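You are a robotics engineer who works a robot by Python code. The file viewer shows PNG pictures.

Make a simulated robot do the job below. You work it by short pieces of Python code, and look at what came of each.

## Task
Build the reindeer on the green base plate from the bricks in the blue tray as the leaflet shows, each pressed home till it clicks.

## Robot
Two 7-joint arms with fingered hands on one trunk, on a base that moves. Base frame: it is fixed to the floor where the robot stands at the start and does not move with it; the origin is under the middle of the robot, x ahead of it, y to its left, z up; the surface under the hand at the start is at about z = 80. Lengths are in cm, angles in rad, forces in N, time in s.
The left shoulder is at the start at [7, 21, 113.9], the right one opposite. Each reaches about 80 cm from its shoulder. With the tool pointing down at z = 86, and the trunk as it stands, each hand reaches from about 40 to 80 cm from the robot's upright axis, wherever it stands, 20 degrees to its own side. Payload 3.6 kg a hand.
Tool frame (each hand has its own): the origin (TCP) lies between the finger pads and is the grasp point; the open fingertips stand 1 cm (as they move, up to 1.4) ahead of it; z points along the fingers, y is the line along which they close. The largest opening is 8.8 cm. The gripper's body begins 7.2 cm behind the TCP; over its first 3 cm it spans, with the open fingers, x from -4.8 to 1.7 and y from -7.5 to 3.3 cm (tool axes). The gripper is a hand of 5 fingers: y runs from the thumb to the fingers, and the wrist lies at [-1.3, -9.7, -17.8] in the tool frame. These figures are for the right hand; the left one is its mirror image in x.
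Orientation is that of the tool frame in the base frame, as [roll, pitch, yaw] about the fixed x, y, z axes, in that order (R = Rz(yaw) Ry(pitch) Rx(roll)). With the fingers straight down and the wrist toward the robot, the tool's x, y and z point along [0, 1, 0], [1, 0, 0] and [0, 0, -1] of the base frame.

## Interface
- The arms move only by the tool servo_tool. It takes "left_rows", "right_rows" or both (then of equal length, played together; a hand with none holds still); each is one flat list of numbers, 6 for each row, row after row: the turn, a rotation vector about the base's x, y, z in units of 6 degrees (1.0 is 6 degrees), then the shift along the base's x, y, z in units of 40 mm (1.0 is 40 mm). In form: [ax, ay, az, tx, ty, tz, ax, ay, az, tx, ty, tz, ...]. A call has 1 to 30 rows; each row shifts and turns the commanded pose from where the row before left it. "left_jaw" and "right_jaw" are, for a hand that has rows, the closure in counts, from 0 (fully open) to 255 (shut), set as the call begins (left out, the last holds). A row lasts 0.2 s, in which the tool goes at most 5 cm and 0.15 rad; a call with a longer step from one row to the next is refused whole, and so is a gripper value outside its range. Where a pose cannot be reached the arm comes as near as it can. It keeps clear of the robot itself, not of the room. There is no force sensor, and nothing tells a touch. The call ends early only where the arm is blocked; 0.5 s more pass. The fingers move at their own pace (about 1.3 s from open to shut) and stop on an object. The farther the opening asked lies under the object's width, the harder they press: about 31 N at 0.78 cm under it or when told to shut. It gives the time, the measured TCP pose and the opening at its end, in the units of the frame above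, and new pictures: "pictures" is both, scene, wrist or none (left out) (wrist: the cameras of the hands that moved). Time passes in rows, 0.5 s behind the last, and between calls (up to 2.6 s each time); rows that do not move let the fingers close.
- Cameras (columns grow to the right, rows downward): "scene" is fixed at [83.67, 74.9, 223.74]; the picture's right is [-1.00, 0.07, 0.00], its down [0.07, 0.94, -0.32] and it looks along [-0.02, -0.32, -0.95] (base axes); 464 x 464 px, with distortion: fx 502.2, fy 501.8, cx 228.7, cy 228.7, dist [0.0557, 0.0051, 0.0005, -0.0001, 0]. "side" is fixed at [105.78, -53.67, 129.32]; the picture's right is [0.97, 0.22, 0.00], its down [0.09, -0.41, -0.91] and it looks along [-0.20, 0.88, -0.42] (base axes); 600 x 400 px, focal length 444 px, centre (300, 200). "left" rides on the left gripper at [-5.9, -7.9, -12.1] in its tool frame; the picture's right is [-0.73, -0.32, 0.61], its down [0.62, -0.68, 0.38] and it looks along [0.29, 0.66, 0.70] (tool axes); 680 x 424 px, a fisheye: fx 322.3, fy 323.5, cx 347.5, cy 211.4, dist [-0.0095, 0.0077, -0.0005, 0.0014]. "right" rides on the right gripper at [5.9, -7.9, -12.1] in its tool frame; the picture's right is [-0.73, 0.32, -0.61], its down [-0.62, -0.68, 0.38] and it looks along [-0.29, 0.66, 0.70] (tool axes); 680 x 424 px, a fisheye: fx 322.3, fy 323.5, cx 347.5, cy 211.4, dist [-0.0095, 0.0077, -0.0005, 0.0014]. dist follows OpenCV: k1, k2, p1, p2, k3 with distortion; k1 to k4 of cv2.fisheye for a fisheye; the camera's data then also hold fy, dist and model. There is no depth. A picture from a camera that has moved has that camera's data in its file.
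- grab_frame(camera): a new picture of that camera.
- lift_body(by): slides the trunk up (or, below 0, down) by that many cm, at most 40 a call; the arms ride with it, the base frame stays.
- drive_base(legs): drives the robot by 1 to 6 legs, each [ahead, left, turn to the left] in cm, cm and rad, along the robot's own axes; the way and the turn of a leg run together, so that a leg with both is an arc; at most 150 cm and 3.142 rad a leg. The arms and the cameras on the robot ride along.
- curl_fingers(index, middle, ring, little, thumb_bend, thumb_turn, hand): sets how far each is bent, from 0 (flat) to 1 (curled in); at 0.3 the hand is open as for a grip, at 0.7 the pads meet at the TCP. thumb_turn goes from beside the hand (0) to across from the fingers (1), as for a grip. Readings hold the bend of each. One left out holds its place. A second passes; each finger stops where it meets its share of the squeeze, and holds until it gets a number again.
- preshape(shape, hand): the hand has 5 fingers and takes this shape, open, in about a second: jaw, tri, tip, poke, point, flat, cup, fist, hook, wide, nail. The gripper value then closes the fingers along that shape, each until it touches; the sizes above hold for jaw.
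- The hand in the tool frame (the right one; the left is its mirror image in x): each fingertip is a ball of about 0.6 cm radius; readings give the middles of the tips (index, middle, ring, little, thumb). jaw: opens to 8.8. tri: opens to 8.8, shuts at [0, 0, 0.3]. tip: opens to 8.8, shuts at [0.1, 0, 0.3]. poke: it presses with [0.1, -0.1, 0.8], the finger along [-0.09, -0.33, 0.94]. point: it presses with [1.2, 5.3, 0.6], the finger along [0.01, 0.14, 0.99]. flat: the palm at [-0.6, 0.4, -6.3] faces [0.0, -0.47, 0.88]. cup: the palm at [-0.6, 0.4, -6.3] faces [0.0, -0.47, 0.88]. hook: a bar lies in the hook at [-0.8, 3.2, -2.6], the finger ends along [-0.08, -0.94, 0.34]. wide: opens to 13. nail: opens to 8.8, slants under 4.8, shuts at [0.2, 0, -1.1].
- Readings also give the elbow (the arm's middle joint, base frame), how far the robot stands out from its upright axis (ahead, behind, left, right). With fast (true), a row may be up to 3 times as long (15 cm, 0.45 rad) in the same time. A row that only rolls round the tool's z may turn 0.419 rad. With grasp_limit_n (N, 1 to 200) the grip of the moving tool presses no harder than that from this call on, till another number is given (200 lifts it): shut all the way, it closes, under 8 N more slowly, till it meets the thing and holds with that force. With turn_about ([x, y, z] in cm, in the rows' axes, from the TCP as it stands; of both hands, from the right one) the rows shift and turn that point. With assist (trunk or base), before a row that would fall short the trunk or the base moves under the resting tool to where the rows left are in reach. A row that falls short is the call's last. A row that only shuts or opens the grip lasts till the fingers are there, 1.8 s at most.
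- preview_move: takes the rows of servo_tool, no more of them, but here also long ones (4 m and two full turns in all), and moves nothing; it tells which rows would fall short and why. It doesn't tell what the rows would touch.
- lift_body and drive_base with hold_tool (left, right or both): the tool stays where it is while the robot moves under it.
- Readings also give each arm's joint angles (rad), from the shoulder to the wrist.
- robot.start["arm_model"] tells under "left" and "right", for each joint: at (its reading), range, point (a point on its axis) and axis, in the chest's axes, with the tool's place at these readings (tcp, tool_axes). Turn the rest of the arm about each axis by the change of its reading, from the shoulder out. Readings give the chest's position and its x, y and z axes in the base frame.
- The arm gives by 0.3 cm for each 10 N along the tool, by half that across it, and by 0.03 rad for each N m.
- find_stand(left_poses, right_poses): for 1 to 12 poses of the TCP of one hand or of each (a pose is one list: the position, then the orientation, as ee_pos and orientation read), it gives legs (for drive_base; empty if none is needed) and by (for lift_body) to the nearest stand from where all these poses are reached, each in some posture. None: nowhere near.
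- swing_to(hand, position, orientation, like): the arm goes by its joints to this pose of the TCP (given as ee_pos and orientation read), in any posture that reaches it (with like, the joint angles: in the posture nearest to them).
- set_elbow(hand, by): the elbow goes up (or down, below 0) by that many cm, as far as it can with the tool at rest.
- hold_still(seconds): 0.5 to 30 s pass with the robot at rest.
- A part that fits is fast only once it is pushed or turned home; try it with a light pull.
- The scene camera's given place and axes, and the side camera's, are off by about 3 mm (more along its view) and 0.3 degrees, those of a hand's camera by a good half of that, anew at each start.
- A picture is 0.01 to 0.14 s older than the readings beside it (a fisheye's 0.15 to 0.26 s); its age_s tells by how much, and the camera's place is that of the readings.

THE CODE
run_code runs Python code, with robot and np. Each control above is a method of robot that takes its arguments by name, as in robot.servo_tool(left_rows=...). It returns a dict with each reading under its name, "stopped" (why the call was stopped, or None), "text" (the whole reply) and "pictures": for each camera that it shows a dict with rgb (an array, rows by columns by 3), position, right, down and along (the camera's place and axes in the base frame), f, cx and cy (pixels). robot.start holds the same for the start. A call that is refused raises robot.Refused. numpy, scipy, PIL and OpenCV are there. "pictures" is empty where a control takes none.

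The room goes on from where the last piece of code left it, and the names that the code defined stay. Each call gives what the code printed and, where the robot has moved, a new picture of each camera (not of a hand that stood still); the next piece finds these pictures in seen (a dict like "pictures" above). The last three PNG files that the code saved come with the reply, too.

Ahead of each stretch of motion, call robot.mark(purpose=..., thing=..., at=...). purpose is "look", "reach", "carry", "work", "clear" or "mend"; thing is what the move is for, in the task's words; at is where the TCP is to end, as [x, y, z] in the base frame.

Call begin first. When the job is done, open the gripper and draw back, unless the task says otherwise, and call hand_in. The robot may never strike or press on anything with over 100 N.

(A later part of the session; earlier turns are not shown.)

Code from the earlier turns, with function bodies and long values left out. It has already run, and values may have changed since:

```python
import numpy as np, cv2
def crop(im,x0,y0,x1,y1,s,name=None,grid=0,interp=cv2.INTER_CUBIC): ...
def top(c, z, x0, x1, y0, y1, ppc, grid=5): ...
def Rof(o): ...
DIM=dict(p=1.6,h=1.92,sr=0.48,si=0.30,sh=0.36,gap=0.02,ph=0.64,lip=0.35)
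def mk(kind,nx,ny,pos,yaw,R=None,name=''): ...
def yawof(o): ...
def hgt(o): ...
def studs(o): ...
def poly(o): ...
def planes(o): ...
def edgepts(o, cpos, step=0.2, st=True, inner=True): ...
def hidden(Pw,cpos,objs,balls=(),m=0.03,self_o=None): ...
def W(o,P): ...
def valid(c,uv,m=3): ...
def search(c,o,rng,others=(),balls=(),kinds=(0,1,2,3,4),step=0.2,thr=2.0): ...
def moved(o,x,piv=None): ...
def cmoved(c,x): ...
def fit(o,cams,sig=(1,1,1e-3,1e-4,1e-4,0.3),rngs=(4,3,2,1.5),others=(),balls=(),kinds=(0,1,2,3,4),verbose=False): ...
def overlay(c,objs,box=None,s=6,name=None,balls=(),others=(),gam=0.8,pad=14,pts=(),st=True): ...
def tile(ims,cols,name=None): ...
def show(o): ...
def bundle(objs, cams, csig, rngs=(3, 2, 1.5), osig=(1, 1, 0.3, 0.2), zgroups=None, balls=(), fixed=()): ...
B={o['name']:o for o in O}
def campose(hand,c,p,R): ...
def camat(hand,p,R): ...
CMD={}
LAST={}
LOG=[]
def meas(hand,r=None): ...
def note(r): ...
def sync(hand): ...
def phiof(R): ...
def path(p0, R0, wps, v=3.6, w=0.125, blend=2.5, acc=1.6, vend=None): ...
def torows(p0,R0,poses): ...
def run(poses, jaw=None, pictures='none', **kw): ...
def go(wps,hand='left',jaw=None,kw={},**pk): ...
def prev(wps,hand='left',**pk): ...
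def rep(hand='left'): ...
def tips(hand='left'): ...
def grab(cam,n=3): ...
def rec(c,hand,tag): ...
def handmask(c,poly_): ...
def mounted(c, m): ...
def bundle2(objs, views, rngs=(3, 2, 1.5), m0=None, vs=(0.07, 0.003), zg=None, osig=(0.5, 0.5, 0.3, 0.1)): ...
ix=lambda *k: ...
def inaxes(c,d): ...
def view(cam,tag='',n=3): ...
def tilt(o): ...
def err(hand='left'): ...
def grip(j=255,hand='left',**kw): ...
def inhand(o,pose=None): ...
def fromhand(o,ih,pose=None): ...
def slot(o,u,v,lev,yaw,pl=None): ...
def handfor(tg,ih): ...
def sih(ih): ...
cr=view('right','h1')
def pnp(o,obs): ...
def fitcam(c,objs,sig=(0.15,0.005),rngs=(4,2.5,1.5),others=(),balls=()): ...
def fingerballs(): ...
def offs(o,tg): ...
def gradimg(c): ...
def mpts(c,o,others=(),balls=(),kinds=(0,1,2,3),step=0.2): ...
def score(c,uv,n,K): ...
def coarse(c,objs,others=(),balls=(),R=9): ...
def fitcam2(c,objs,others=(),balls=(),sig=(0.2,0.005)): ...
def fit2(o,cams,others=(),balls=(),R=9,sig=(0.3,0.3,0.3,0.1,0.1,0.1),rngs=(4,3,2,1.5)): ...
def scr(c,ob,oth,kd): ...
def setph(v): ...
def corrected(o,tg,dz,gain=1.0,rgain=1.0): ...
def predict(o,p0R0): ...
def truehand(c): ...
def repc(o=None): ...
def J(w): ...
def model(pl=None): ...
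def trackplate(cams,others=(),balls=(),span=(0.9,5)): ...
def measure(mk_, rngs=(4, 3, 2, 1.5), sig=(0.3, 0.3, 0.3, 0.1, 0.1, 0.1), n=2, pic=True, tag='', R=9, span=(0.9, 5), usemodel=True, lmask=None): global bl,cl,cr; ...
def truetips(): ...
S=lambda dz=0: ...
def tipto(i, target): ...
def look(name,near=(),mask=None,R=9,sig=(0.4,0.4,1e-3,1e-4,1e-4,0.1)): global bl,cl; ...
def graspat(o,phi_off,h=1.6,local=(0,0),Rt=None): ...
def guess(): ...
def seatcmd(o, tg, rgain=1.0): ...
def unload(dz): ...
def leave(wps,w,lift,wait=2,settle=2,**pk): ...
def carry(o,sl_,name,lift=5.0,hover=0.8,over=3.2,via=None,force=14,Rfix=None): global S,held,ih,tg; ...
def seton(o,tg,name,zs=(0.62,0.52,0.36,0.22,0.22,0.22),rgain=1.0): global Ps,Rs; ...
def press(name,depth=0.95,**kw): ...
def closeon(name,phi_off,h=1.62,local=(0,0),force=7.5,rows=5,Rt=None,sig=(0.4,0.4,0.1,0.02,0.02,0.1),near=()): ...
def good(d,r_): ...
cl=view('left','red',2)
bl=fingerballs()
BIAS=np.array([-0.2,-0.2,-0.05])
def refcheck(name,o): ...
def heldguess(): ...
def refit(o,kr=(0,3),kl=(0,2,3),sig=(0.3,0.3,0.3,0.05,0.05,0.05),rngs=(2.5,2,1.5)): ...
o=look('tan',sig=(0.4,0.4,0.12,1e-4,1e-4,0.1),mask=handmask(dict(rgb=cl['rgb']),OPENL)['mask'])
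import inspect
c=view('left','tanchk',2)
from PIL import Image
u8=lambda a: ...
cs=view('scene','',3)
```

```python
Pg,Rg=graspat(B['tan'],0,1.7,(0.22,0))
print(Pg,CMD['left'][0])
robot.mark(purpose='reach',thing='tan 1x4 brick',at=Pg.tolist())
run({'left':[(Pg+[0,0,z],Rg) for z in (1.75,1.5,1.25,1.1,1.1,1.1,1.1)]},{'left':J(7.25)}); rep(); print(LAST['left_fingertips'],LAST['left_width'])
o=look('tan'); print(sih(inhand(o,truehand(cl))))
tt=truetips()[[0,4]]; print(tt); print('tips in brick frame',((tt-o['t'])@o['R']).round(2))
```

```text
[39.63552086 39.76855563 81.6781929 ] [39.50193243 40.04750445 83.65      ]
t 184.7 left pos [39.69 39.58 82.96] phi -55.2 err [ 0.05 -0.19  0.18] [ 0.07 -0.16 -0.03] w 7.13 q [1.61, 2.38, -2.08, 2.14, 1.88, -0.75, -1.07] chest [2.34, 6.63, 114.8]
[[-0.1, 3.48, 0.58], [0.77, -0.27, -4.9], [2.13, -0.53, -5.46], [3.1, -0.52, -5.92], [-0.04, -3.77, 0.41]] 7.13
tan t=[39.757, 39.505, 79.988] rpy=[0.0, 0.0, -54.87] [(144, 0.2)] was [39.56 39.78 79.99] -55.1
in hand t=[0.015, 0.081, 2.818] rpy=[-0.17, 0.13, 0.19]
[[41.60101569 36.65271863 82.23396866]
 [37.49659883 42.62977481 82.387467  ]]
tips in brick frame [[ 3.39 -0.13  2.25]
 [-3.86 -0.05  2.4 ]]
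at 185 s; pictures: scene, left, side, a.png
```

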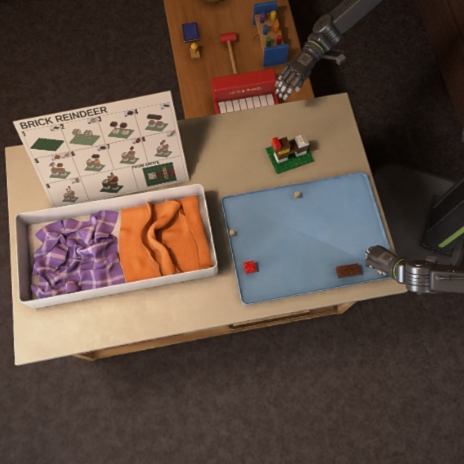

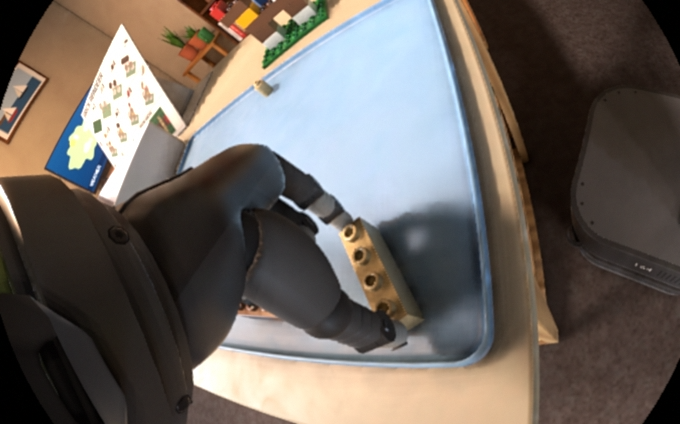

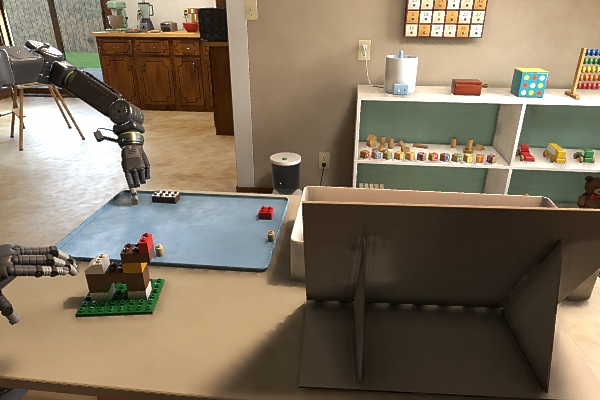

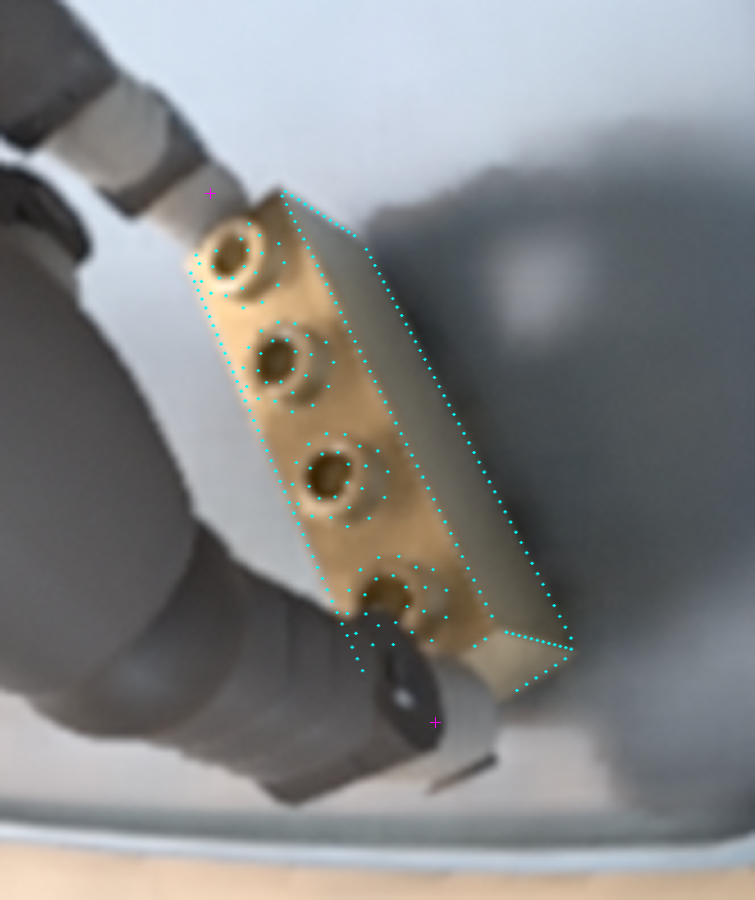

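```python
print({k:v for k,v in LAST.items() if k.startswith('left')})
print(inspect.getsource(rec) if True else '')
names=[k for k,v in globals().items() if isinstance(v,list) and len(v)>10 and isinstance(v[0],dict)]
print(names)
for nme in names[:1]:
    for r in globals()[nme][-40:]:
        if r.get('hand','left')=='left' or True:
            print(r.get('tag'),r.get('hand'),np.array(r['tips'])[[0,1,4]].round(2).tolist() if 'tips' in r else None)
cs=view('side','',6)
crop(u8(cs['rgb']),105,160,165,220,14,'b.png')
crop(u8(cl['rgb']),290,170,450,370,5,'a.png')
```

```text
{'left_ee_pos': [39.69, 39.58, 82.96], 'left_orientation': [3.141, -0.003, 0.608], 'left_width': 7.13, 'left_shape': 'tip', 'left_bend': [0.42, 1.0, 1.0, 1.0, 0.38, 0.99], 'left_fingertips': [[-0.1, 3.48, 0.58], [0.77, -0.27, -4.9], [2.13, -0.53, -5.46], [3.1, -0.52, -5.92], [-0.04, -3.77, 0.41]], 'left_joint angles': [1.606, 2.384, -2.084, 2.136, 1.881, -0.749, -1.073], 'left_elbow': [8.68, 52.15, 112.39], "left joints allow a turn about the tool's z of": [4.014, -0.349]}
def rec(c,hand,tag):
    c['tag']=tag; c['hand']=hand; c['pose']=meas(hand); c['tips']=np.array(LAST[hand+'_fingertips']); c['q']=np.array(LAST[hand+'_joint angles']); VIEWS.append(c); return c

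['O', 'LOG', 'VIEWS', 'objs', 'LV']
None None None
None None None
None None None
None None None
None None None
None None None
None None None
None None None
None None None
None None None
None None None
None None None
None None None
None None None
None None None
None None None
at 185 s; pictures: b.png, a.png
```

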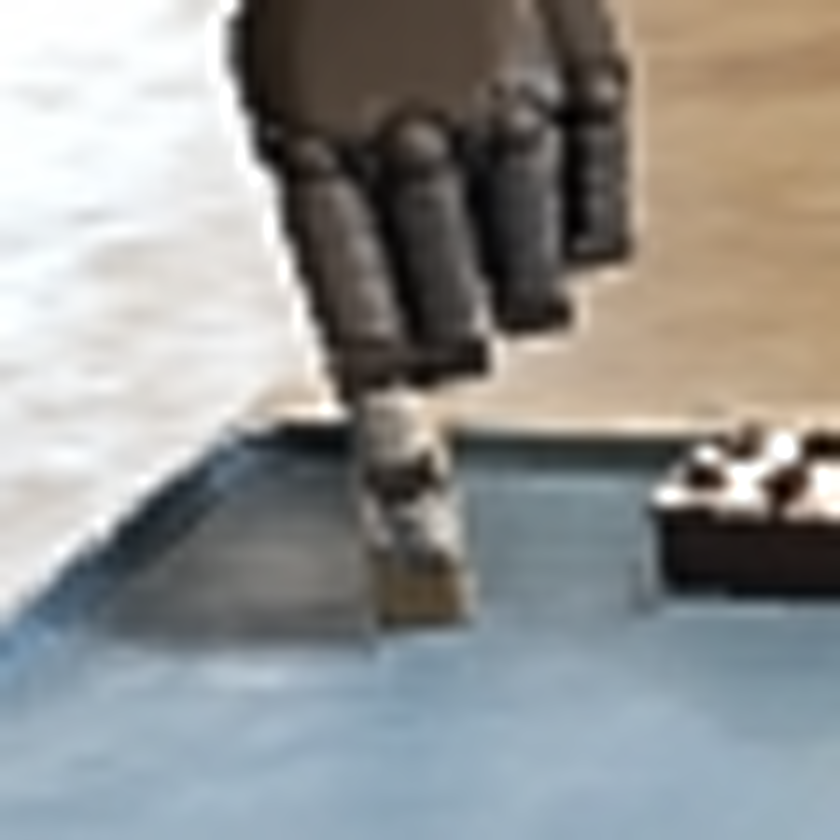

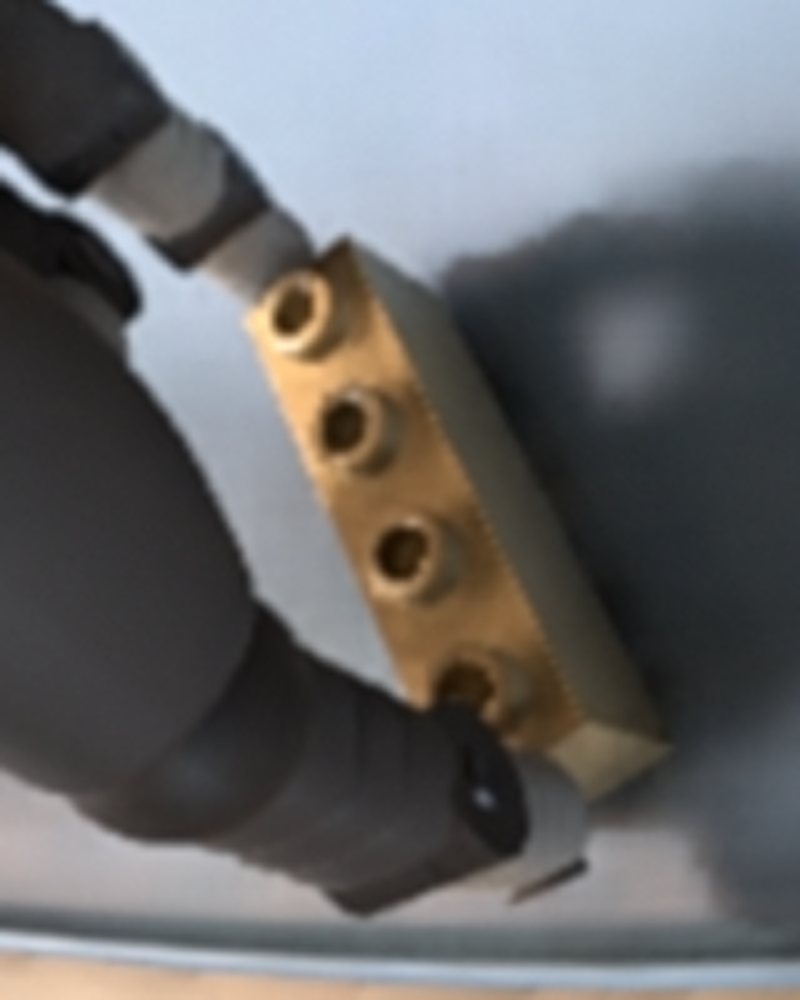

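```python
print(len(LOG), LOG[-1].keys())
for r in LOG[-32:]:
    try:
        print(round(r['time'],1), r['left_shape'], 'w',r['left_width'], r['left_bend'], np.array(r['left_fingertips'])[[0,1,4]].tolist(), r['left_ee_pos'])
    except Exception as e: print('?',e, list(r.keys())[:8])
print(LAST.get('text','')[:1500])
```

```text
92 dict_keys(['stopped', 'time', 'left_ee_pos', 'left_orientation', 'left_width', 'left_shape', 'left_bend', 'left_fingertips', 'left_joint angles', 'left_elbow', 'right_ee_pos', 'right_orientation', 'right_width', 'right_shape', 'right_bend', 'right_fingertips', 'right_joint angles', 'right_elbow', "left joints allow a turn about the tool's z of", 'trunk travel left (down, up)', 'robot x, y, heading', 'stands out', 'chest position', 'chest axes'])
117.6 tri w 2.63 [0.6, 0.6, 1.0, 1.0, 0.58, 1.0] [[-0.67, 1.73, 0.29], [0.69, 1.68, 0.36], [0.16, -2.11, 0.2]] [63.19, 3.01, 87.57]
118.3 tri w 2.61 [0.6, 0.6, 1.0, 1.0, 0.57, 1.0] [[-0.68, 1.78, 0.3], [0.7, 1.8, 0.36], [0.06, -2.1, 0.21]] [63.16, 3.03, 87.6]
124.2 tri w 4.74 [0.48, 0.48, 0.95, 0.96, 0.48, 1.0] [[-0.68, 3.01, 0.32], [0.73, 2.98, 0.27], [0.01, -3.14, 0.21]] [74.82, 46.51, 83.32]
125.3 tri w 4.74 [0.48, 0.48, 0.95, 0.96, 0.48, 1.0] [[-0.68, 3.01, 0.32], [0.73, 2.98, 0.27], [0.01, -3.14, 0.21]] [75.06, 46.26, 81.57]
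126.8 tri w 2.83 [0.58, 0.59, 0.96, 0.97, 0.56, 1.0] [[-0.72, 1.89, 0.29], [0.65, 1.86, 0.26], [-0.02, -2.17, 0.18]] [75.07, 46.25, 81.56]
131.7 tri w 2.5 [0.59, 0.59, 1.0, 1.0, 0.58, 1.0] [[-0.69, 1.76, 0.26], [0.81, 1.86, 0.28], [-0.01, -2.09, 0.24]] [57.28, 0.96, 88.25]
133.0 tri w 2.49 [0.59, 0.59, 1.0, 1.0, 0.58, 1.0] [[-0.69, 1.76, 0.26], [0.81, 1.86, 0.28], [-0.01, -2.09, 0.24]] [57.34, 1.13, 87.72]
134.6 tri w 2.67 [0.6, 0.61, 1.0, 1.0, 0.57, 1.0] [[-0.7, 1.67, 0.32], [0.8, 1.71, 0.19], [-0.01, -2.09, 0.24]] [57.36, 1.03, 86.97]
135.2 tri w 2.63 [0.6, 0.6, 1.0, 1.0, 0.57, 1.0] [[-0.66, 1.72, 0.34], [0.74, 1.62, 0.32], [-0.01, -2.09, 0.24]] [57.3, 1.11, 87.15]
139.8 tri w 4.04 [0.52, 0.52, 0.95, 0.96, 0.5, 1.0] [[-0.72, 2.58, 0.29], [0.73, 2.6, 0.29], [0.01, -2.74, 0.27]] [70.34, 17.05, 83.52]
141.4 tri w 4.04 [0.52, 0.52, 0.95, 0.96, 0.5, 1.0] [[-0.72, 2.58, 0.29], [0.73, 2.6, 0.29], [0.01, -2.74, 0.27]] [70.06, 17.58, 81.7]
142.6 tri w 2.87 [0.58, 0.59, 0.97, 0.98, 0.56, 1.0] [[-0.73, 1.89, 0.33], [0.72, 1.87, 0.27], [-0.03, -2.11, 0.17]] [70.06, 17.58, 81.72]
145.8 tri w 2.63 [0.59, 0.6, 1.0, 1.0, 0.56, 1.0] [[-0.73, 1.79, 0.32], [0.83, 1.8, 0.28], [-0.03, -2.11, 0.17]] [63.08, 3.0, 90.32]
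147.1 tri w 2.63 [0.59, 0.6, 1.0, 1.0, 0.56, 1.0] [[-0.73, 1.79, 0.32], [0.83, 1.8, 0.28], [-0.03, -2.11, 0.17]] [63.5, 3.15, 89.98]
148.4 tri w 2.71 [0.6, 0.61, 1.0, 1.0, 0.56, 1.0] [[-0.74, 1.7, 0.33], [0.75, 1.75, 0.16], [0.0, -2.23, 0.21]] [63.39, 3.03, 89.31]
149.1 tri w 2.52 [0.59, 0.59, 1.0, 1.0, 0.57, 1.0] [[-0.71, 1.82, 0.31], [0.75, 1.78, 0.31], [0.13, -2.11, 0.2]] [63.33, 3.01, 89.4]
154.5 tri w 4.83 [0.48, 0.48, 0.95, 0.96, 0.48, 1.0] [[-0.63, 2.96, 0.25], [0.83, 2.98, 0.44], [0.0, -3.03, 0.27]] [76.98, 41.96, 84.68]
155.4 tip w 7.67 [0.31, 0.9, 0.95, 0.96, 0.34, 0.98] [[-0.11, 4.98, 0.24], [0.69, -0.34, -3.57], [0.01, -4.94, 0.05]] [76.99, 41.94, 84.69]
159.5 tip w 3.92 [0.52, 0.93, 0.95, 0.96, 0.52, 1.0] [[-0.01, 2.45, 0.3], [0.79, -0.36, -3.97], [-0.03, -2.61, 0.3]] [76.85, 41.99, 82.65]
161.0 tip w 4.14 [0.49, 0.93, 0.95, 0.96, 0.52, 1.0] [[0.0, 2.85, 0.45], [0.79, -0.36, -3.97], [0.03, -2.7, 0.34]] [76.6, 42.02, 82.12]
162.9 tip w 3.03 [0.49, 0.95, 0.97, 0.98, 0.64, 1.0] [[0.01, 2.73, 0.31], [0.81, -0.31, -4.33], [0.07, -1.15, 0.22]] [76.5, 41.96, 82.08]
164.3 tip w 2.92 [0.51, 1.0, 1.0, 1.0, 0.64, 1.0] [[-0.07, 2.66, 0.28], [0.7, -0.28, -4.94], [0.07, -1.28, 0.16]] [75.24, 41.92, 82.68]
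168.8 tip w 2.91 [0.51, 1.0, 1.0, 1.0, 0.64, 1.0] [[-0.07, 2.66, 0.28], [0.7, -0.28, -4.94], [-0.18, -1.28, 0.32]] [65.22, 4.68, 92.96]
170.3 tip w 2.84 [0.51, 1.0, 1.0, 1.0, 0.64, 1.0] [[-0.03, 2.57, 0.27], [0.7, -0.28, -4.94], [0.12, -1.22, 0.17]] [65.65, 4.71, 92.31]
171.7 tip w 2.86 [0.51, 1.0, 1.0, 1.0, 0.64, 1.0] [[-0.03, 2.57, 0.27], [0.7, -0.28, -4.94], [0.01, -1.26, 0.22]] [65.44, 4.44, 92.25]
172.8 tip w 2.83 [0.51, 1.0, 1.0, 1.0, 0.64, 1.0] [[-0.03, 2.57, 0.27], [0.7, -0.28, -4.94], [0.02, -1.32, 0.24]] [65.68, 4.56, 92.42]
174.1 tip w 2.78 [0.51, 1.0, 1.0, 1.0, 0.65, 1.0] [[-0.02, 2.64, 0.33], [0.7, -0.28, -4.94], [0.08, -1.34, 0.25]] [65.66, 4.49, 92.26]
175.2 tip w 2.78 [0.51, 1.0, 1.0, 1.0, 0.65, 1.0] [[-0.02, 2.64, 0.33], [0.7, -0.28, -4.94], [0.02, -1.27, 0.3]] [65.44, 4.53, 92.07]
176.3 tip w 2.89 [0.51, 1.0, 1.0, 1.0, 0.64, 1.0] [[0.01, 2.62, 0.28], [0.7, -0.28, -4.94], [-0.07, -1.32, 0.14]] [65.63, 4.54, 91.69]
177.0 tip w 2.87 [0.51, 1.0, 1.0, 1.0, 0.64, 1.0] [[0.01, 2.62, 0.28], [0.7, -0.28, -4.94], [-0.07, -1.32, 0.14]] [65.44, 4.57, 91.69]
182.7 tip w 7.9 [0.34, 0.93, 0.95, 0.96, 0.34, 0.98] [[0.06, 4.38, 0.4], [0.75, -0.33, -4.0], [0.08, -4.52, 0.28]] [39.49, 39.98, 83.7]
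184.7 tip w 7.13 [0.42, 1.0, 1.0, 1.0, 0.38, 0.99] [[-0.1, 3.48, 0.58], [0.77, -0.27, -4.9], [-0.04, -3.77, 0.41]] [39.69, 39.58, 82.96]
time: 184.7
left_ee_pos: [39.69, 39.58, 82.96]
left_orientation: [3.141, -0.003, 0.608]
left_width: 7.13
left_shape: tip
left_bend: [0.42, 1.0, 1.0, 1.0, 0.38, 0.99]
left_fingertips: [[-0.1, 3.48, 0.58], [0.77, -0.27, -4.9], [2.13, -0.53, -5.46], [3.1, -0.52, -5.92], [-0.04, -3.77, 0.41]]
left_joint angles: [1.606, 2.384, -2.084, 2.136, 1.881, -0.749, -1.073]
left_elbow: [8.68, 52.15, 112.39]
right_ee_pos: [59.47, -12.56, 92.1]
right_orientation: [2.529, -0.001, 2.394]
right_width: 8.76
right_shape: jaw
right_bend: [0.3, 0.3, 0.3, 0.3, 0.3, 0.97]
right_fingertips: [[0.54, 4.9, 0.17], [-0.94, 4.98, 0.25], [-2.28, 4.96, 0.02], [-3.53, 4.76, -1.66], [-0.01, -5.0, 0.09]]
right_joint angles: [1.723, 0.262, -2.34, 1.278, -2.15, -0.503, -2.346]
right_elbow: [24.4, -33.32, 117.04]
left joints allow a turn about the tool's z of: [4.014, -0.349]
trunk travel left (down, up): [-68.0, 26.0]
robot x, y, heading: [2.15, 6.61, -0.435]
stands out: [65.4, 26.7, 57.5, 34.6]
chest position: [2.34, 6.63, 114.8]
chest axes: [[0.9071, -0.421, -0.0016], [0.421, 0.9071, -0.0013], [0.002, 0.0005, 1.0]]
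at 185 s; pictures: none, as the robot has not moved
```

```python
o2=fit(o,[cl],sig=(0.3,0.3,0.1,0.05,0.05,0.1),rngs=(4,3,2,1.5),balls=bl); print(show(o2))
overlay(cl,[o2],s=-800,name='a.png',balls=bl,pad=30,gam=0.7)
im=top(cl,80.95,33,46,36,48,60,grid=1); Image.fromarray(u8(im)).save('b.png')
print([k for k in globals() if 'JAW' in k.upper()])
```

```text
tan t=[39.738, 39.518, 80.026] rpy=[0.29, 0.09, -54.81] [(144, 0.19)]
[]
at 185 s; pictures: a.png, b.png
```

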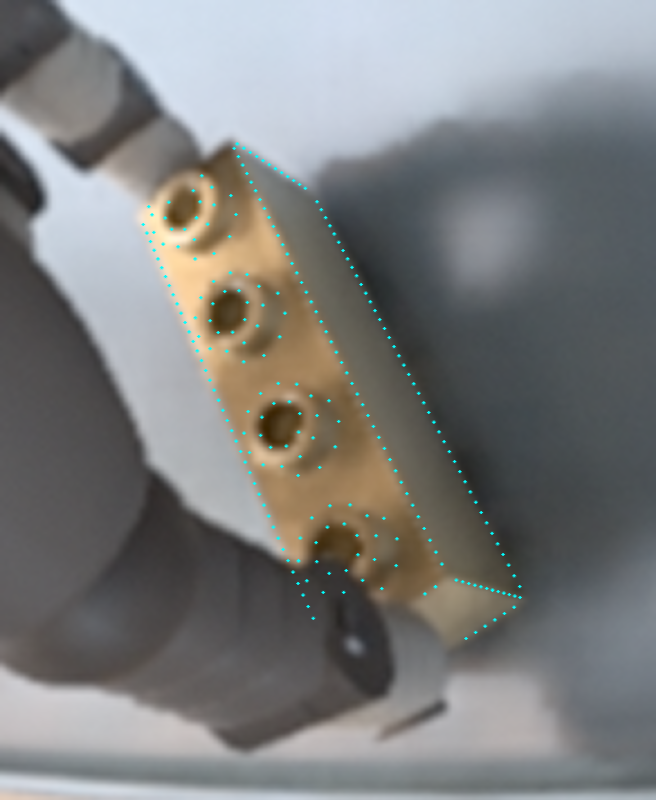

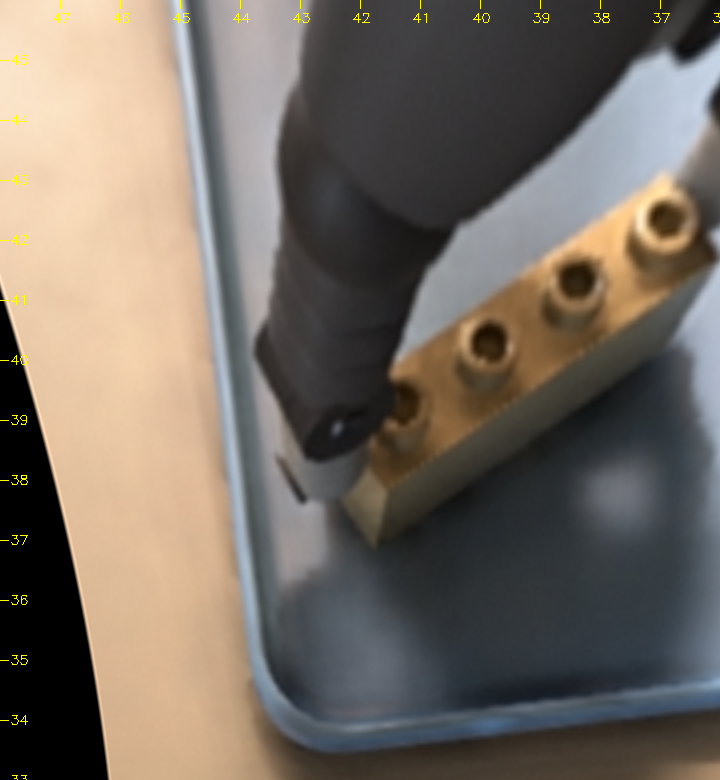

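```python
B['tan']=o
Pg,Rg=graspat(B['tan'],0,1.7,(0.27,0))
Pg[2]=81.68
print(Pg,CMD['left'][0])
P0=CMD['left'][0].copy()
robot.mark(purpose='reach',thing='tan 1x4 brick',at=Pg.tolist())
run({'left':[(P0+[0,0,0.1],Rg),(P0+[0,0,0.15],Rg),(np.r_[Pg[:2],P0[2]+0.1],Rg),(np.r_[Pg[:2],P0[2]-0.1],Rg),(Pg+[0,0,0.7],Rg),(Pg+[0,0,0.55],Rg),(Pg+[0,0,0.55],Rg),(Pg+[0,0,0.55],Rg)]},{'left':J(7.9)}); rep(); print(LAST['left_fingertips'],LAST['left_width'])
o=look('tan'); print(sih(inhand(o,truehand(cl))))
tt=truetips()[[0,4]]; print(tt); print('tips in brick frame',((tt-o['t'])@o['R']).round(2))
```

```text
[39.86029533 39.4896918  81.68      ] [39.63552086 39.76855563 82.7781929 ]
t 186.5 left pos [39.89 39.19 82.31] phi -55.2 err [ 0.03 -0.3   0.08] [ 0.07 -0.16 -0.3 ] w 7.97 q [1.61, 2.37, -2.11, 2.13, 1.87, -0.72, -1.06] chest [2.34, 6.63, 114.8]
[[-0.02, 4.46, 0.31], [0.74, -0.31, -4.04], [2.08, -0.54, -4.6], [3.1, -0.76, -5.23], [0.08, -4.56, 0.17]] 7.97
tan t=[39.672, 39.62, 79.988] rpy=[0.0, 0.0, -55.75] [(151, 0.21)] was [39.76 39.5  79.99] -54.9
in hand t=[-0.044, -0.302, 2.222] rpy=[-0.14, 0.05, -0.6]
[[42.4077498  35.72372015 81.90457027]
 [37.3363959  43.1838626  82.03740219]]
tips in brick frame [[ 4.76  0.07  1.92]
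 [-4.26  0.07  2.05]]
at 187 s; pictures: scene, left, side, a.png
```

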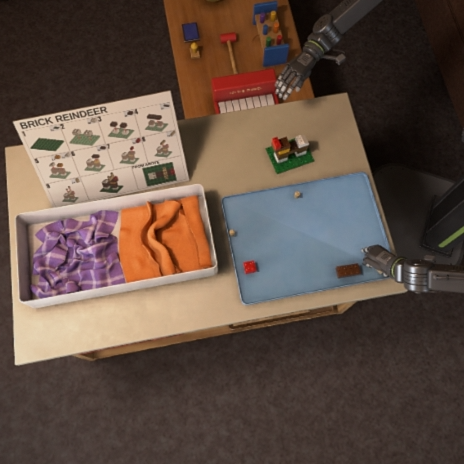

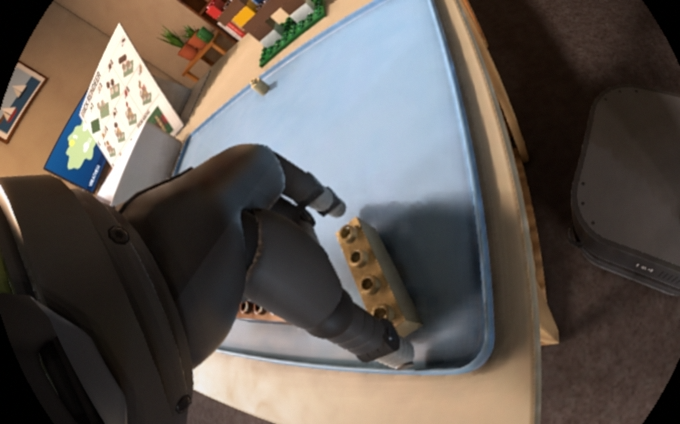

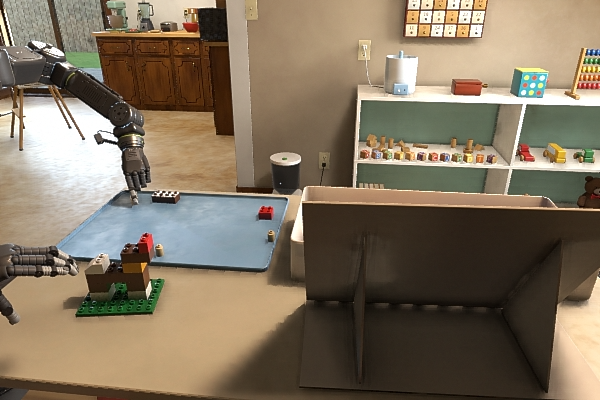

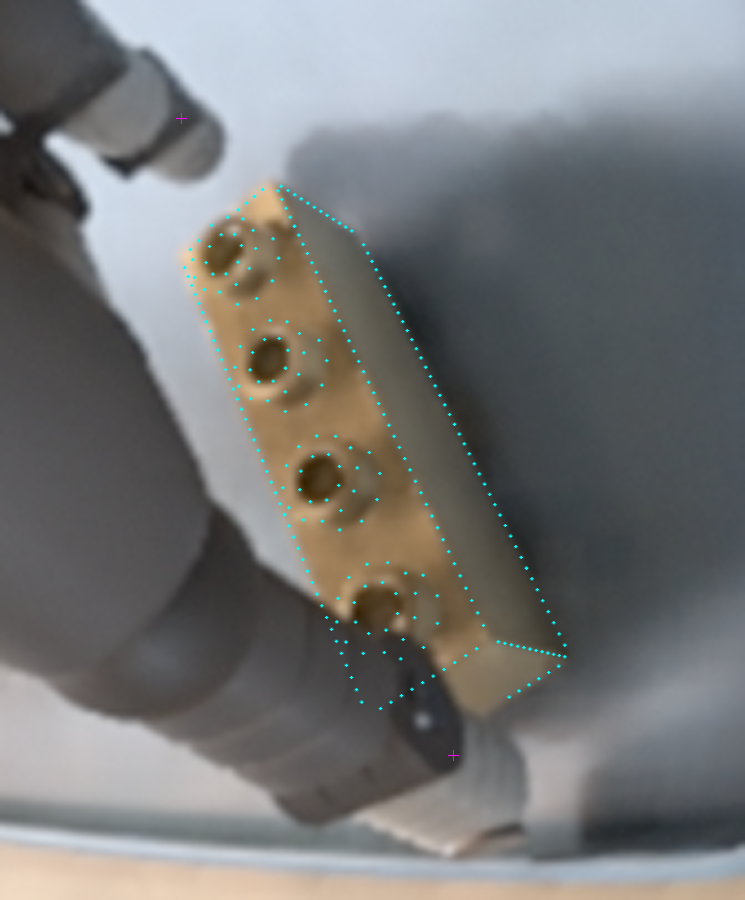

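```python
B['tan']=o
P0,Rg=CMD['left']; ax=o['R'][:,0]
Pg=P0+0.12*ax+[0,0,-0.58]
run({'left':[(P0+0.12*ax+[0,0,-0.25],Rg),(Pg,Rg)]}); rep(); print(LAST['left_fingertips'])
if LAST['left_ee_pos'][2]-Pg[2]<0.2:
    Pc=Pg-0.2*ax
    run({'left':[(Pg,Rg),(Pg-0.1*ax,Rg)]+[(Pc,Rg)]*3},{'left':255},grasp_limit_n=6.5); rep(); print(LAST['left_fingertips'],LAST['left_width'])
o=look('tan',sig=(0.4,0.4,0.1,0.03,0.03,0.1)); print(sih(inhand(o,truehand(cl))))
tt=truetips()[[0,4]]; print('tips in brick frame',((tt-o['t'])@o['R']).round(2))
```

```text
t 187.3 left pos [39.91 39.21 81.87] phi -55.0 err [-0.02 -0.18  0.22] [ 0.06 -0.24 -0.13] w 7.97 q [1.61, 2.36, -2.12, 2.12, 1.86, -0.71, -1.07] chest [2.36, 6.63, 114.8]
[[-0.02, 4.46, 0.31], [0.74, -0.31, -4.04], [2.08, -0.54, -4.6], [3.1, -0.76, -5.23], [0.08, -4.56, 0.17]]
tan t=[39.816, 39.625, 79.874] rpy=[0.03, 0.33, -55.5] [(150, 0.2)] was [39.67 39.62 79.99] -55.8
in hand t=[-0.028, -0.444, 1.847] rpy=[-0.08, 0.49, -0.45]
tips in brick frame [[ 4.89  0.04  1.58]
 [-4.13  0.07  1.64]]
at 187 s; pictures: scene, left, side, a.png
```

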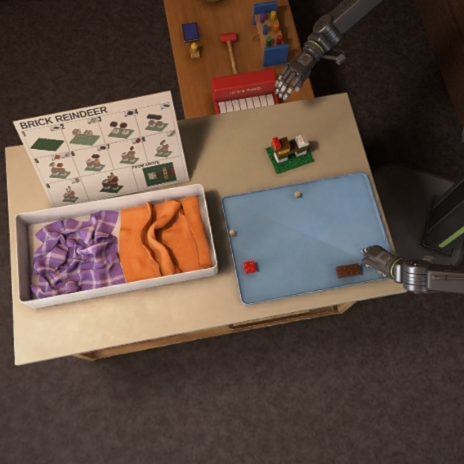

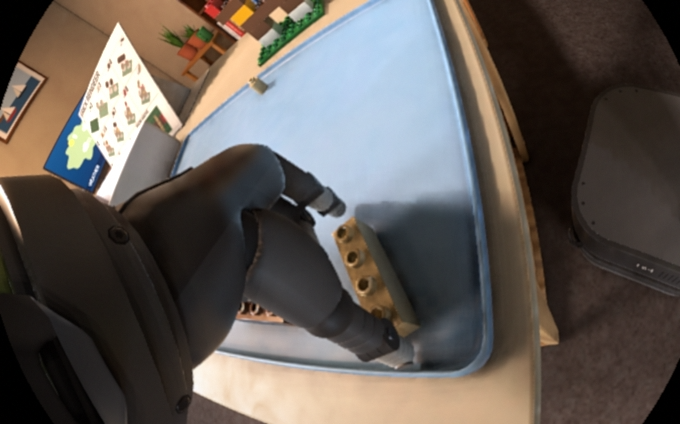

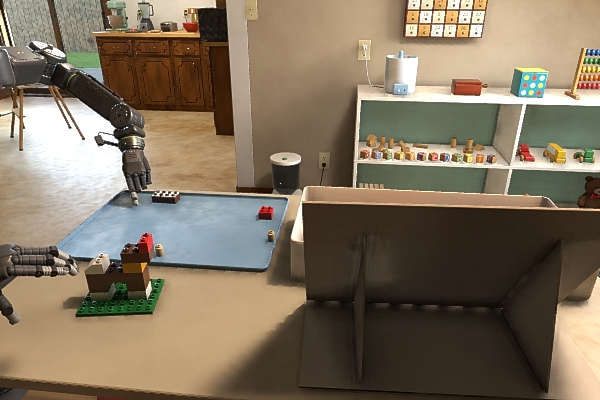

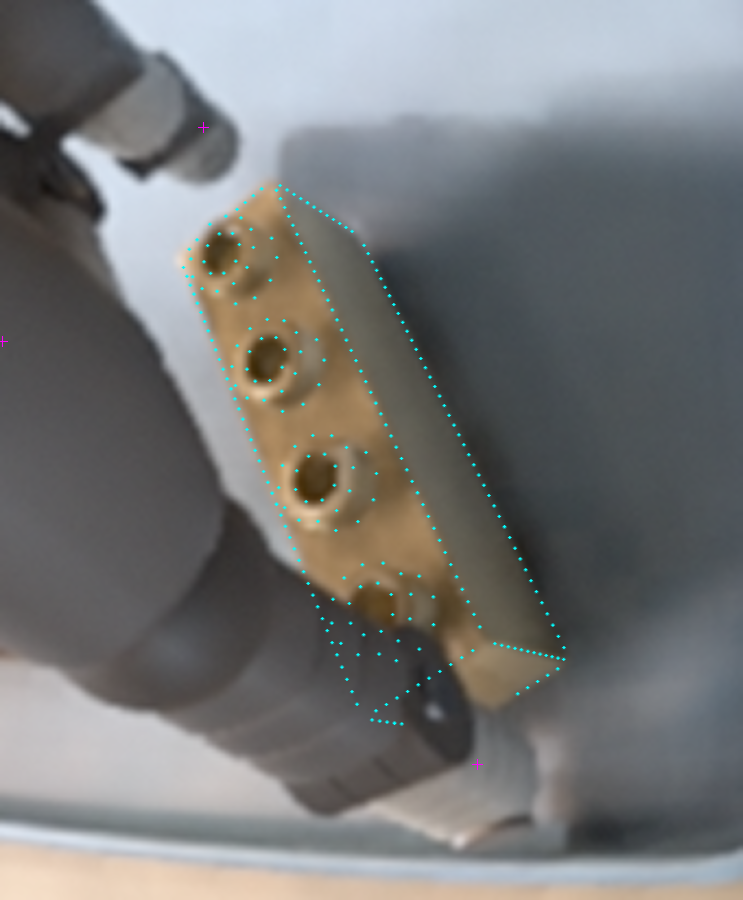

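```python
B['tan']=o
Pg=CMD['left'][0]+[0,0,-0.13]; Pc=Pg-0.22*ax
run({'left':[(Pg,Rg),(Pg-0.11*ax,Rg)]+[(Pc,Rg)]*4},{'left':255},grasp_limit_n=6.5); rep(); print(LAST['left_fingertips'],LAST['left_width'])
o=look('tan',sig=(0.4,0.4,0.1,0.03,0.03,0.1)); print(sih(inhand(o,truehand(cl))))
tt=truetips()[[0,4]]; print('tips in brick frame',((tt-o['t'])@o['R']).round(2))
```

```text
t 189.0 left pos [39.74 39.39 81.47] phi -55.2 err [-0.06 -0.18 -0.05] [-0.01 -0.15 -0.3 ] w 5.87 q [1.62, 2.36, -2.13, 2.12, 1.87, -0.71, -1.08] chest [2.34, 6.63, 114.8]
[[-0.12, 3.5, 0.22], [0.7, -0.23, -4.62], [2.11, -0.6, -5.1], [3.01, -0.65, -5.66], [-0.05, -3.63, 0.25]] 5.87
tan t=[39.869, 39.213, 79.93] rpy=[0.09, -0.23, -56.31] [(145, 0.18)] was [39.82 39.62 79.87] -55.5
in hand t=[-0.04, 0.18, 1.516] rpy=[-0.01, -0.06, -1.31]
tips in brick frame [[ 3.32 -0.    1.29]
 [-3.81 -0.1   1.27]]
at 189 s; pictures: scene, left, side, a.png
```

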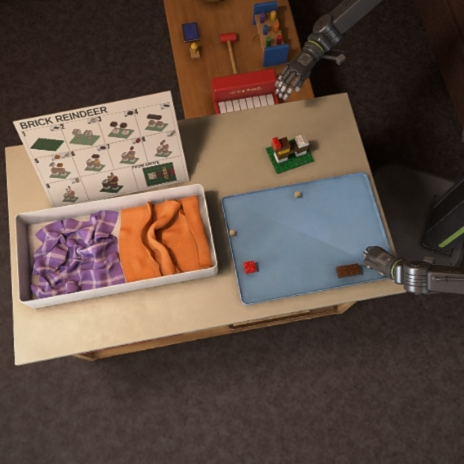

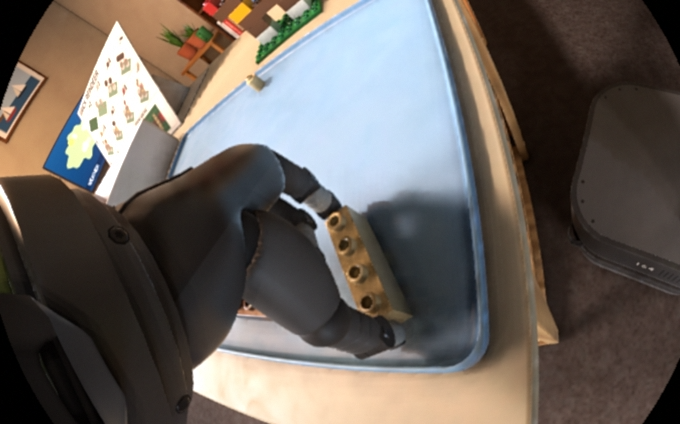

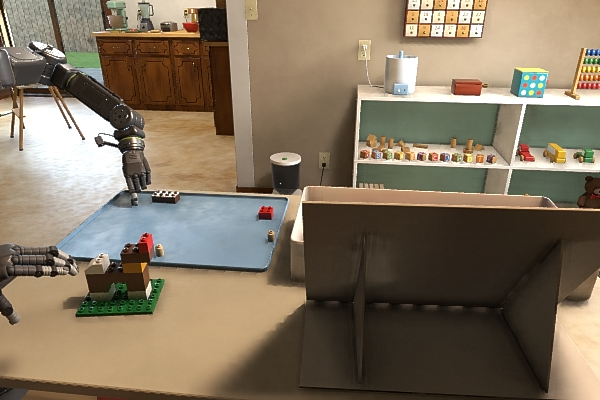

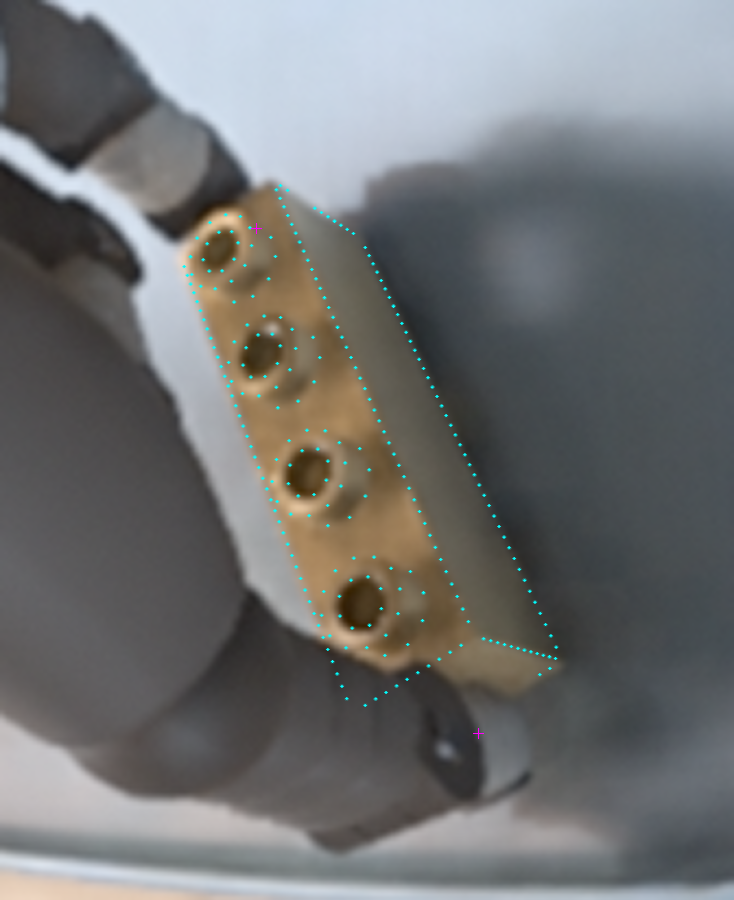

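```python
carry(o,(2.4,0,5,-90),'tan 1x4 brick',lift=5.0,hover=0.8,over=3.2,force=9)
o=measure(lambda:S(0.8),R=9); tg=S(); d,r_=offs(o,tg); repc(o)
refcheck('b3',o)
```

```text
t 193.4 left pos [62.73  2.97 92.31] phi -71.8 err [-0.06 -0.21 -0.02] [-0.32  0.16  0.12] w 5.99 q [1.57, 1.01, -1.71, 1.66, 1.7, -0.79, -0.22] chest [2.65, 6.6, 114.75]
[[0.02, 3.49, 0.39], [0.66, -0.2, -4.94], [2.15, -0.39, -5.48], [3.13, -0.46, -5.89], [0.04, -3.62, 0.26]]
plate [60.24  2.1  79.73] 16.7 moved [-0.06 -0.  ] -0.09
cams [-0.126 -0.152 -0.148 -0.003 -0.004  0.002] (919, 0.36) 0.7 [-0.023 -0.005 -0.119  0.002 -0.002 -0.001] (1157, 0.25) 0.59
off uvz [0.067 0.167 0.986] rot [ 0.28 -0.34  0.87] [(147, 0.41), (134, 0.35)]
hand by camera - cmd [-0.13 -0.19 -0.08] [-0.56 -0.15  0.25] in hand t=[-0.099, -0.026, 1.299] rpy=[0.36, 0.8, -0.78]
ref b3 off uvz [ 0.013 -0.005  0.021] rot [0.01 0.04 0.11] [(55, 0.25), (120, 0.3)]
at 193 s; pictures: scene, left, side, a.png
```

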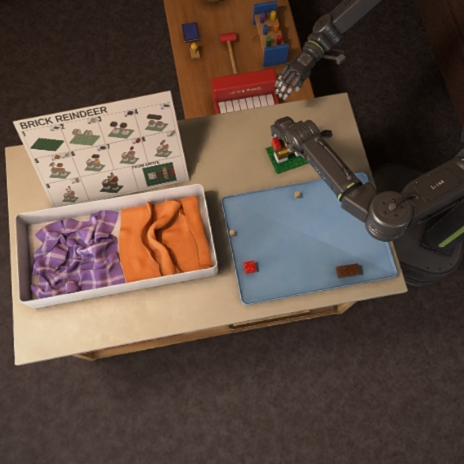

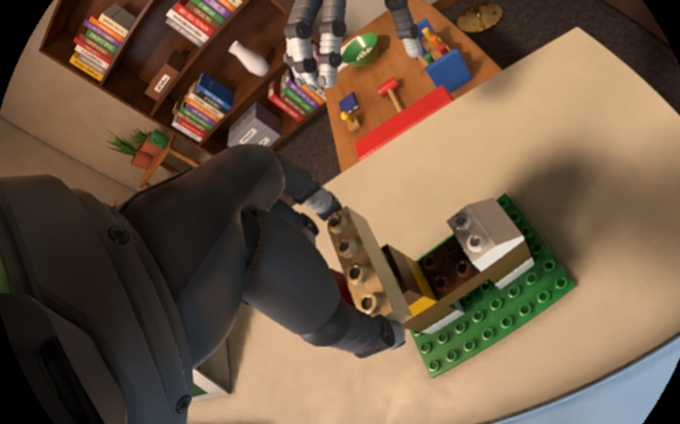

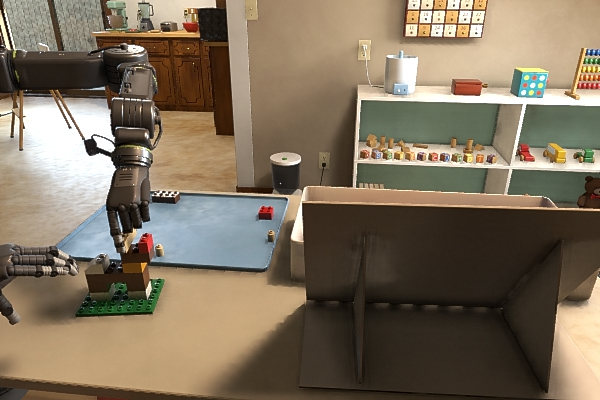

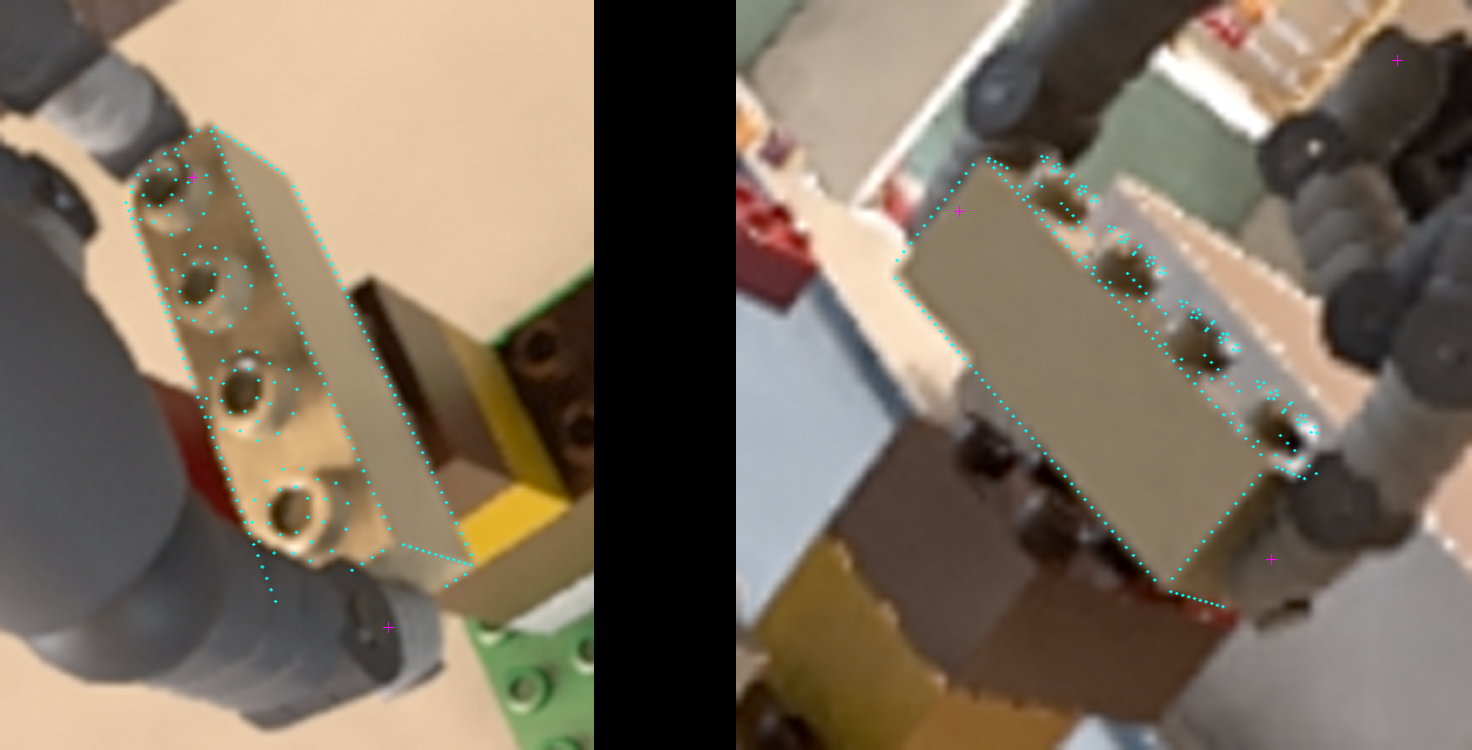

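```python
for kr,kl in [((0,3),(0,2,3)),((0,3),(0,3)),((0,3),(2,)),((0,),(0,2)),((0,2,3),(0,2,3))]:
    x=refit(o,kr,kl); print(kr,kl,end=' '); offs(x,tg)
x=refit(o)
al=[B['plate']]+model()
a=overlay(cl,[x],s=-900,others=al,balls=bl,pad=10,gam=0.7,name='a.png'); b=overlay(cr,[x]+[m for m in model() if m['name'] in('b3',)],s=-900,others=al,balls=bl,pad=10,gam=0.7,name='b.png')
```

```text
(0, 3) (0, 2, 3) off uvz [0.069 0.165 0.987] rot [ 0.23 -0.4   0.85] [(146, 0.4), (102, 0.31)]
(0, 3) (0, 3) off uvz [0.069 0.152 0.995] rot [ 0.39 -0.47  0.89] [(118, 0.39), (101, 0.23)]
(0, 3) (2,) off uvz [0.128 0.171 0.986] rot [ 0.28 -1.05  0.92] [(32, 0.73), (104, 0.2)]
(0,) (0, 2) off uvz [0.067 0.151 0.951] rot [0.14 0.01 0.72] [(116, 0.4), (72, 0.44)]
(0, 2, 3) (0, 2, 3) off uvz [0.067 0.168 0.987] rot [ 0.29 -0.36  0.87] [(147, 0.4), (133, 0.36)]
at 193 s; pictures: a.png, b.png
```

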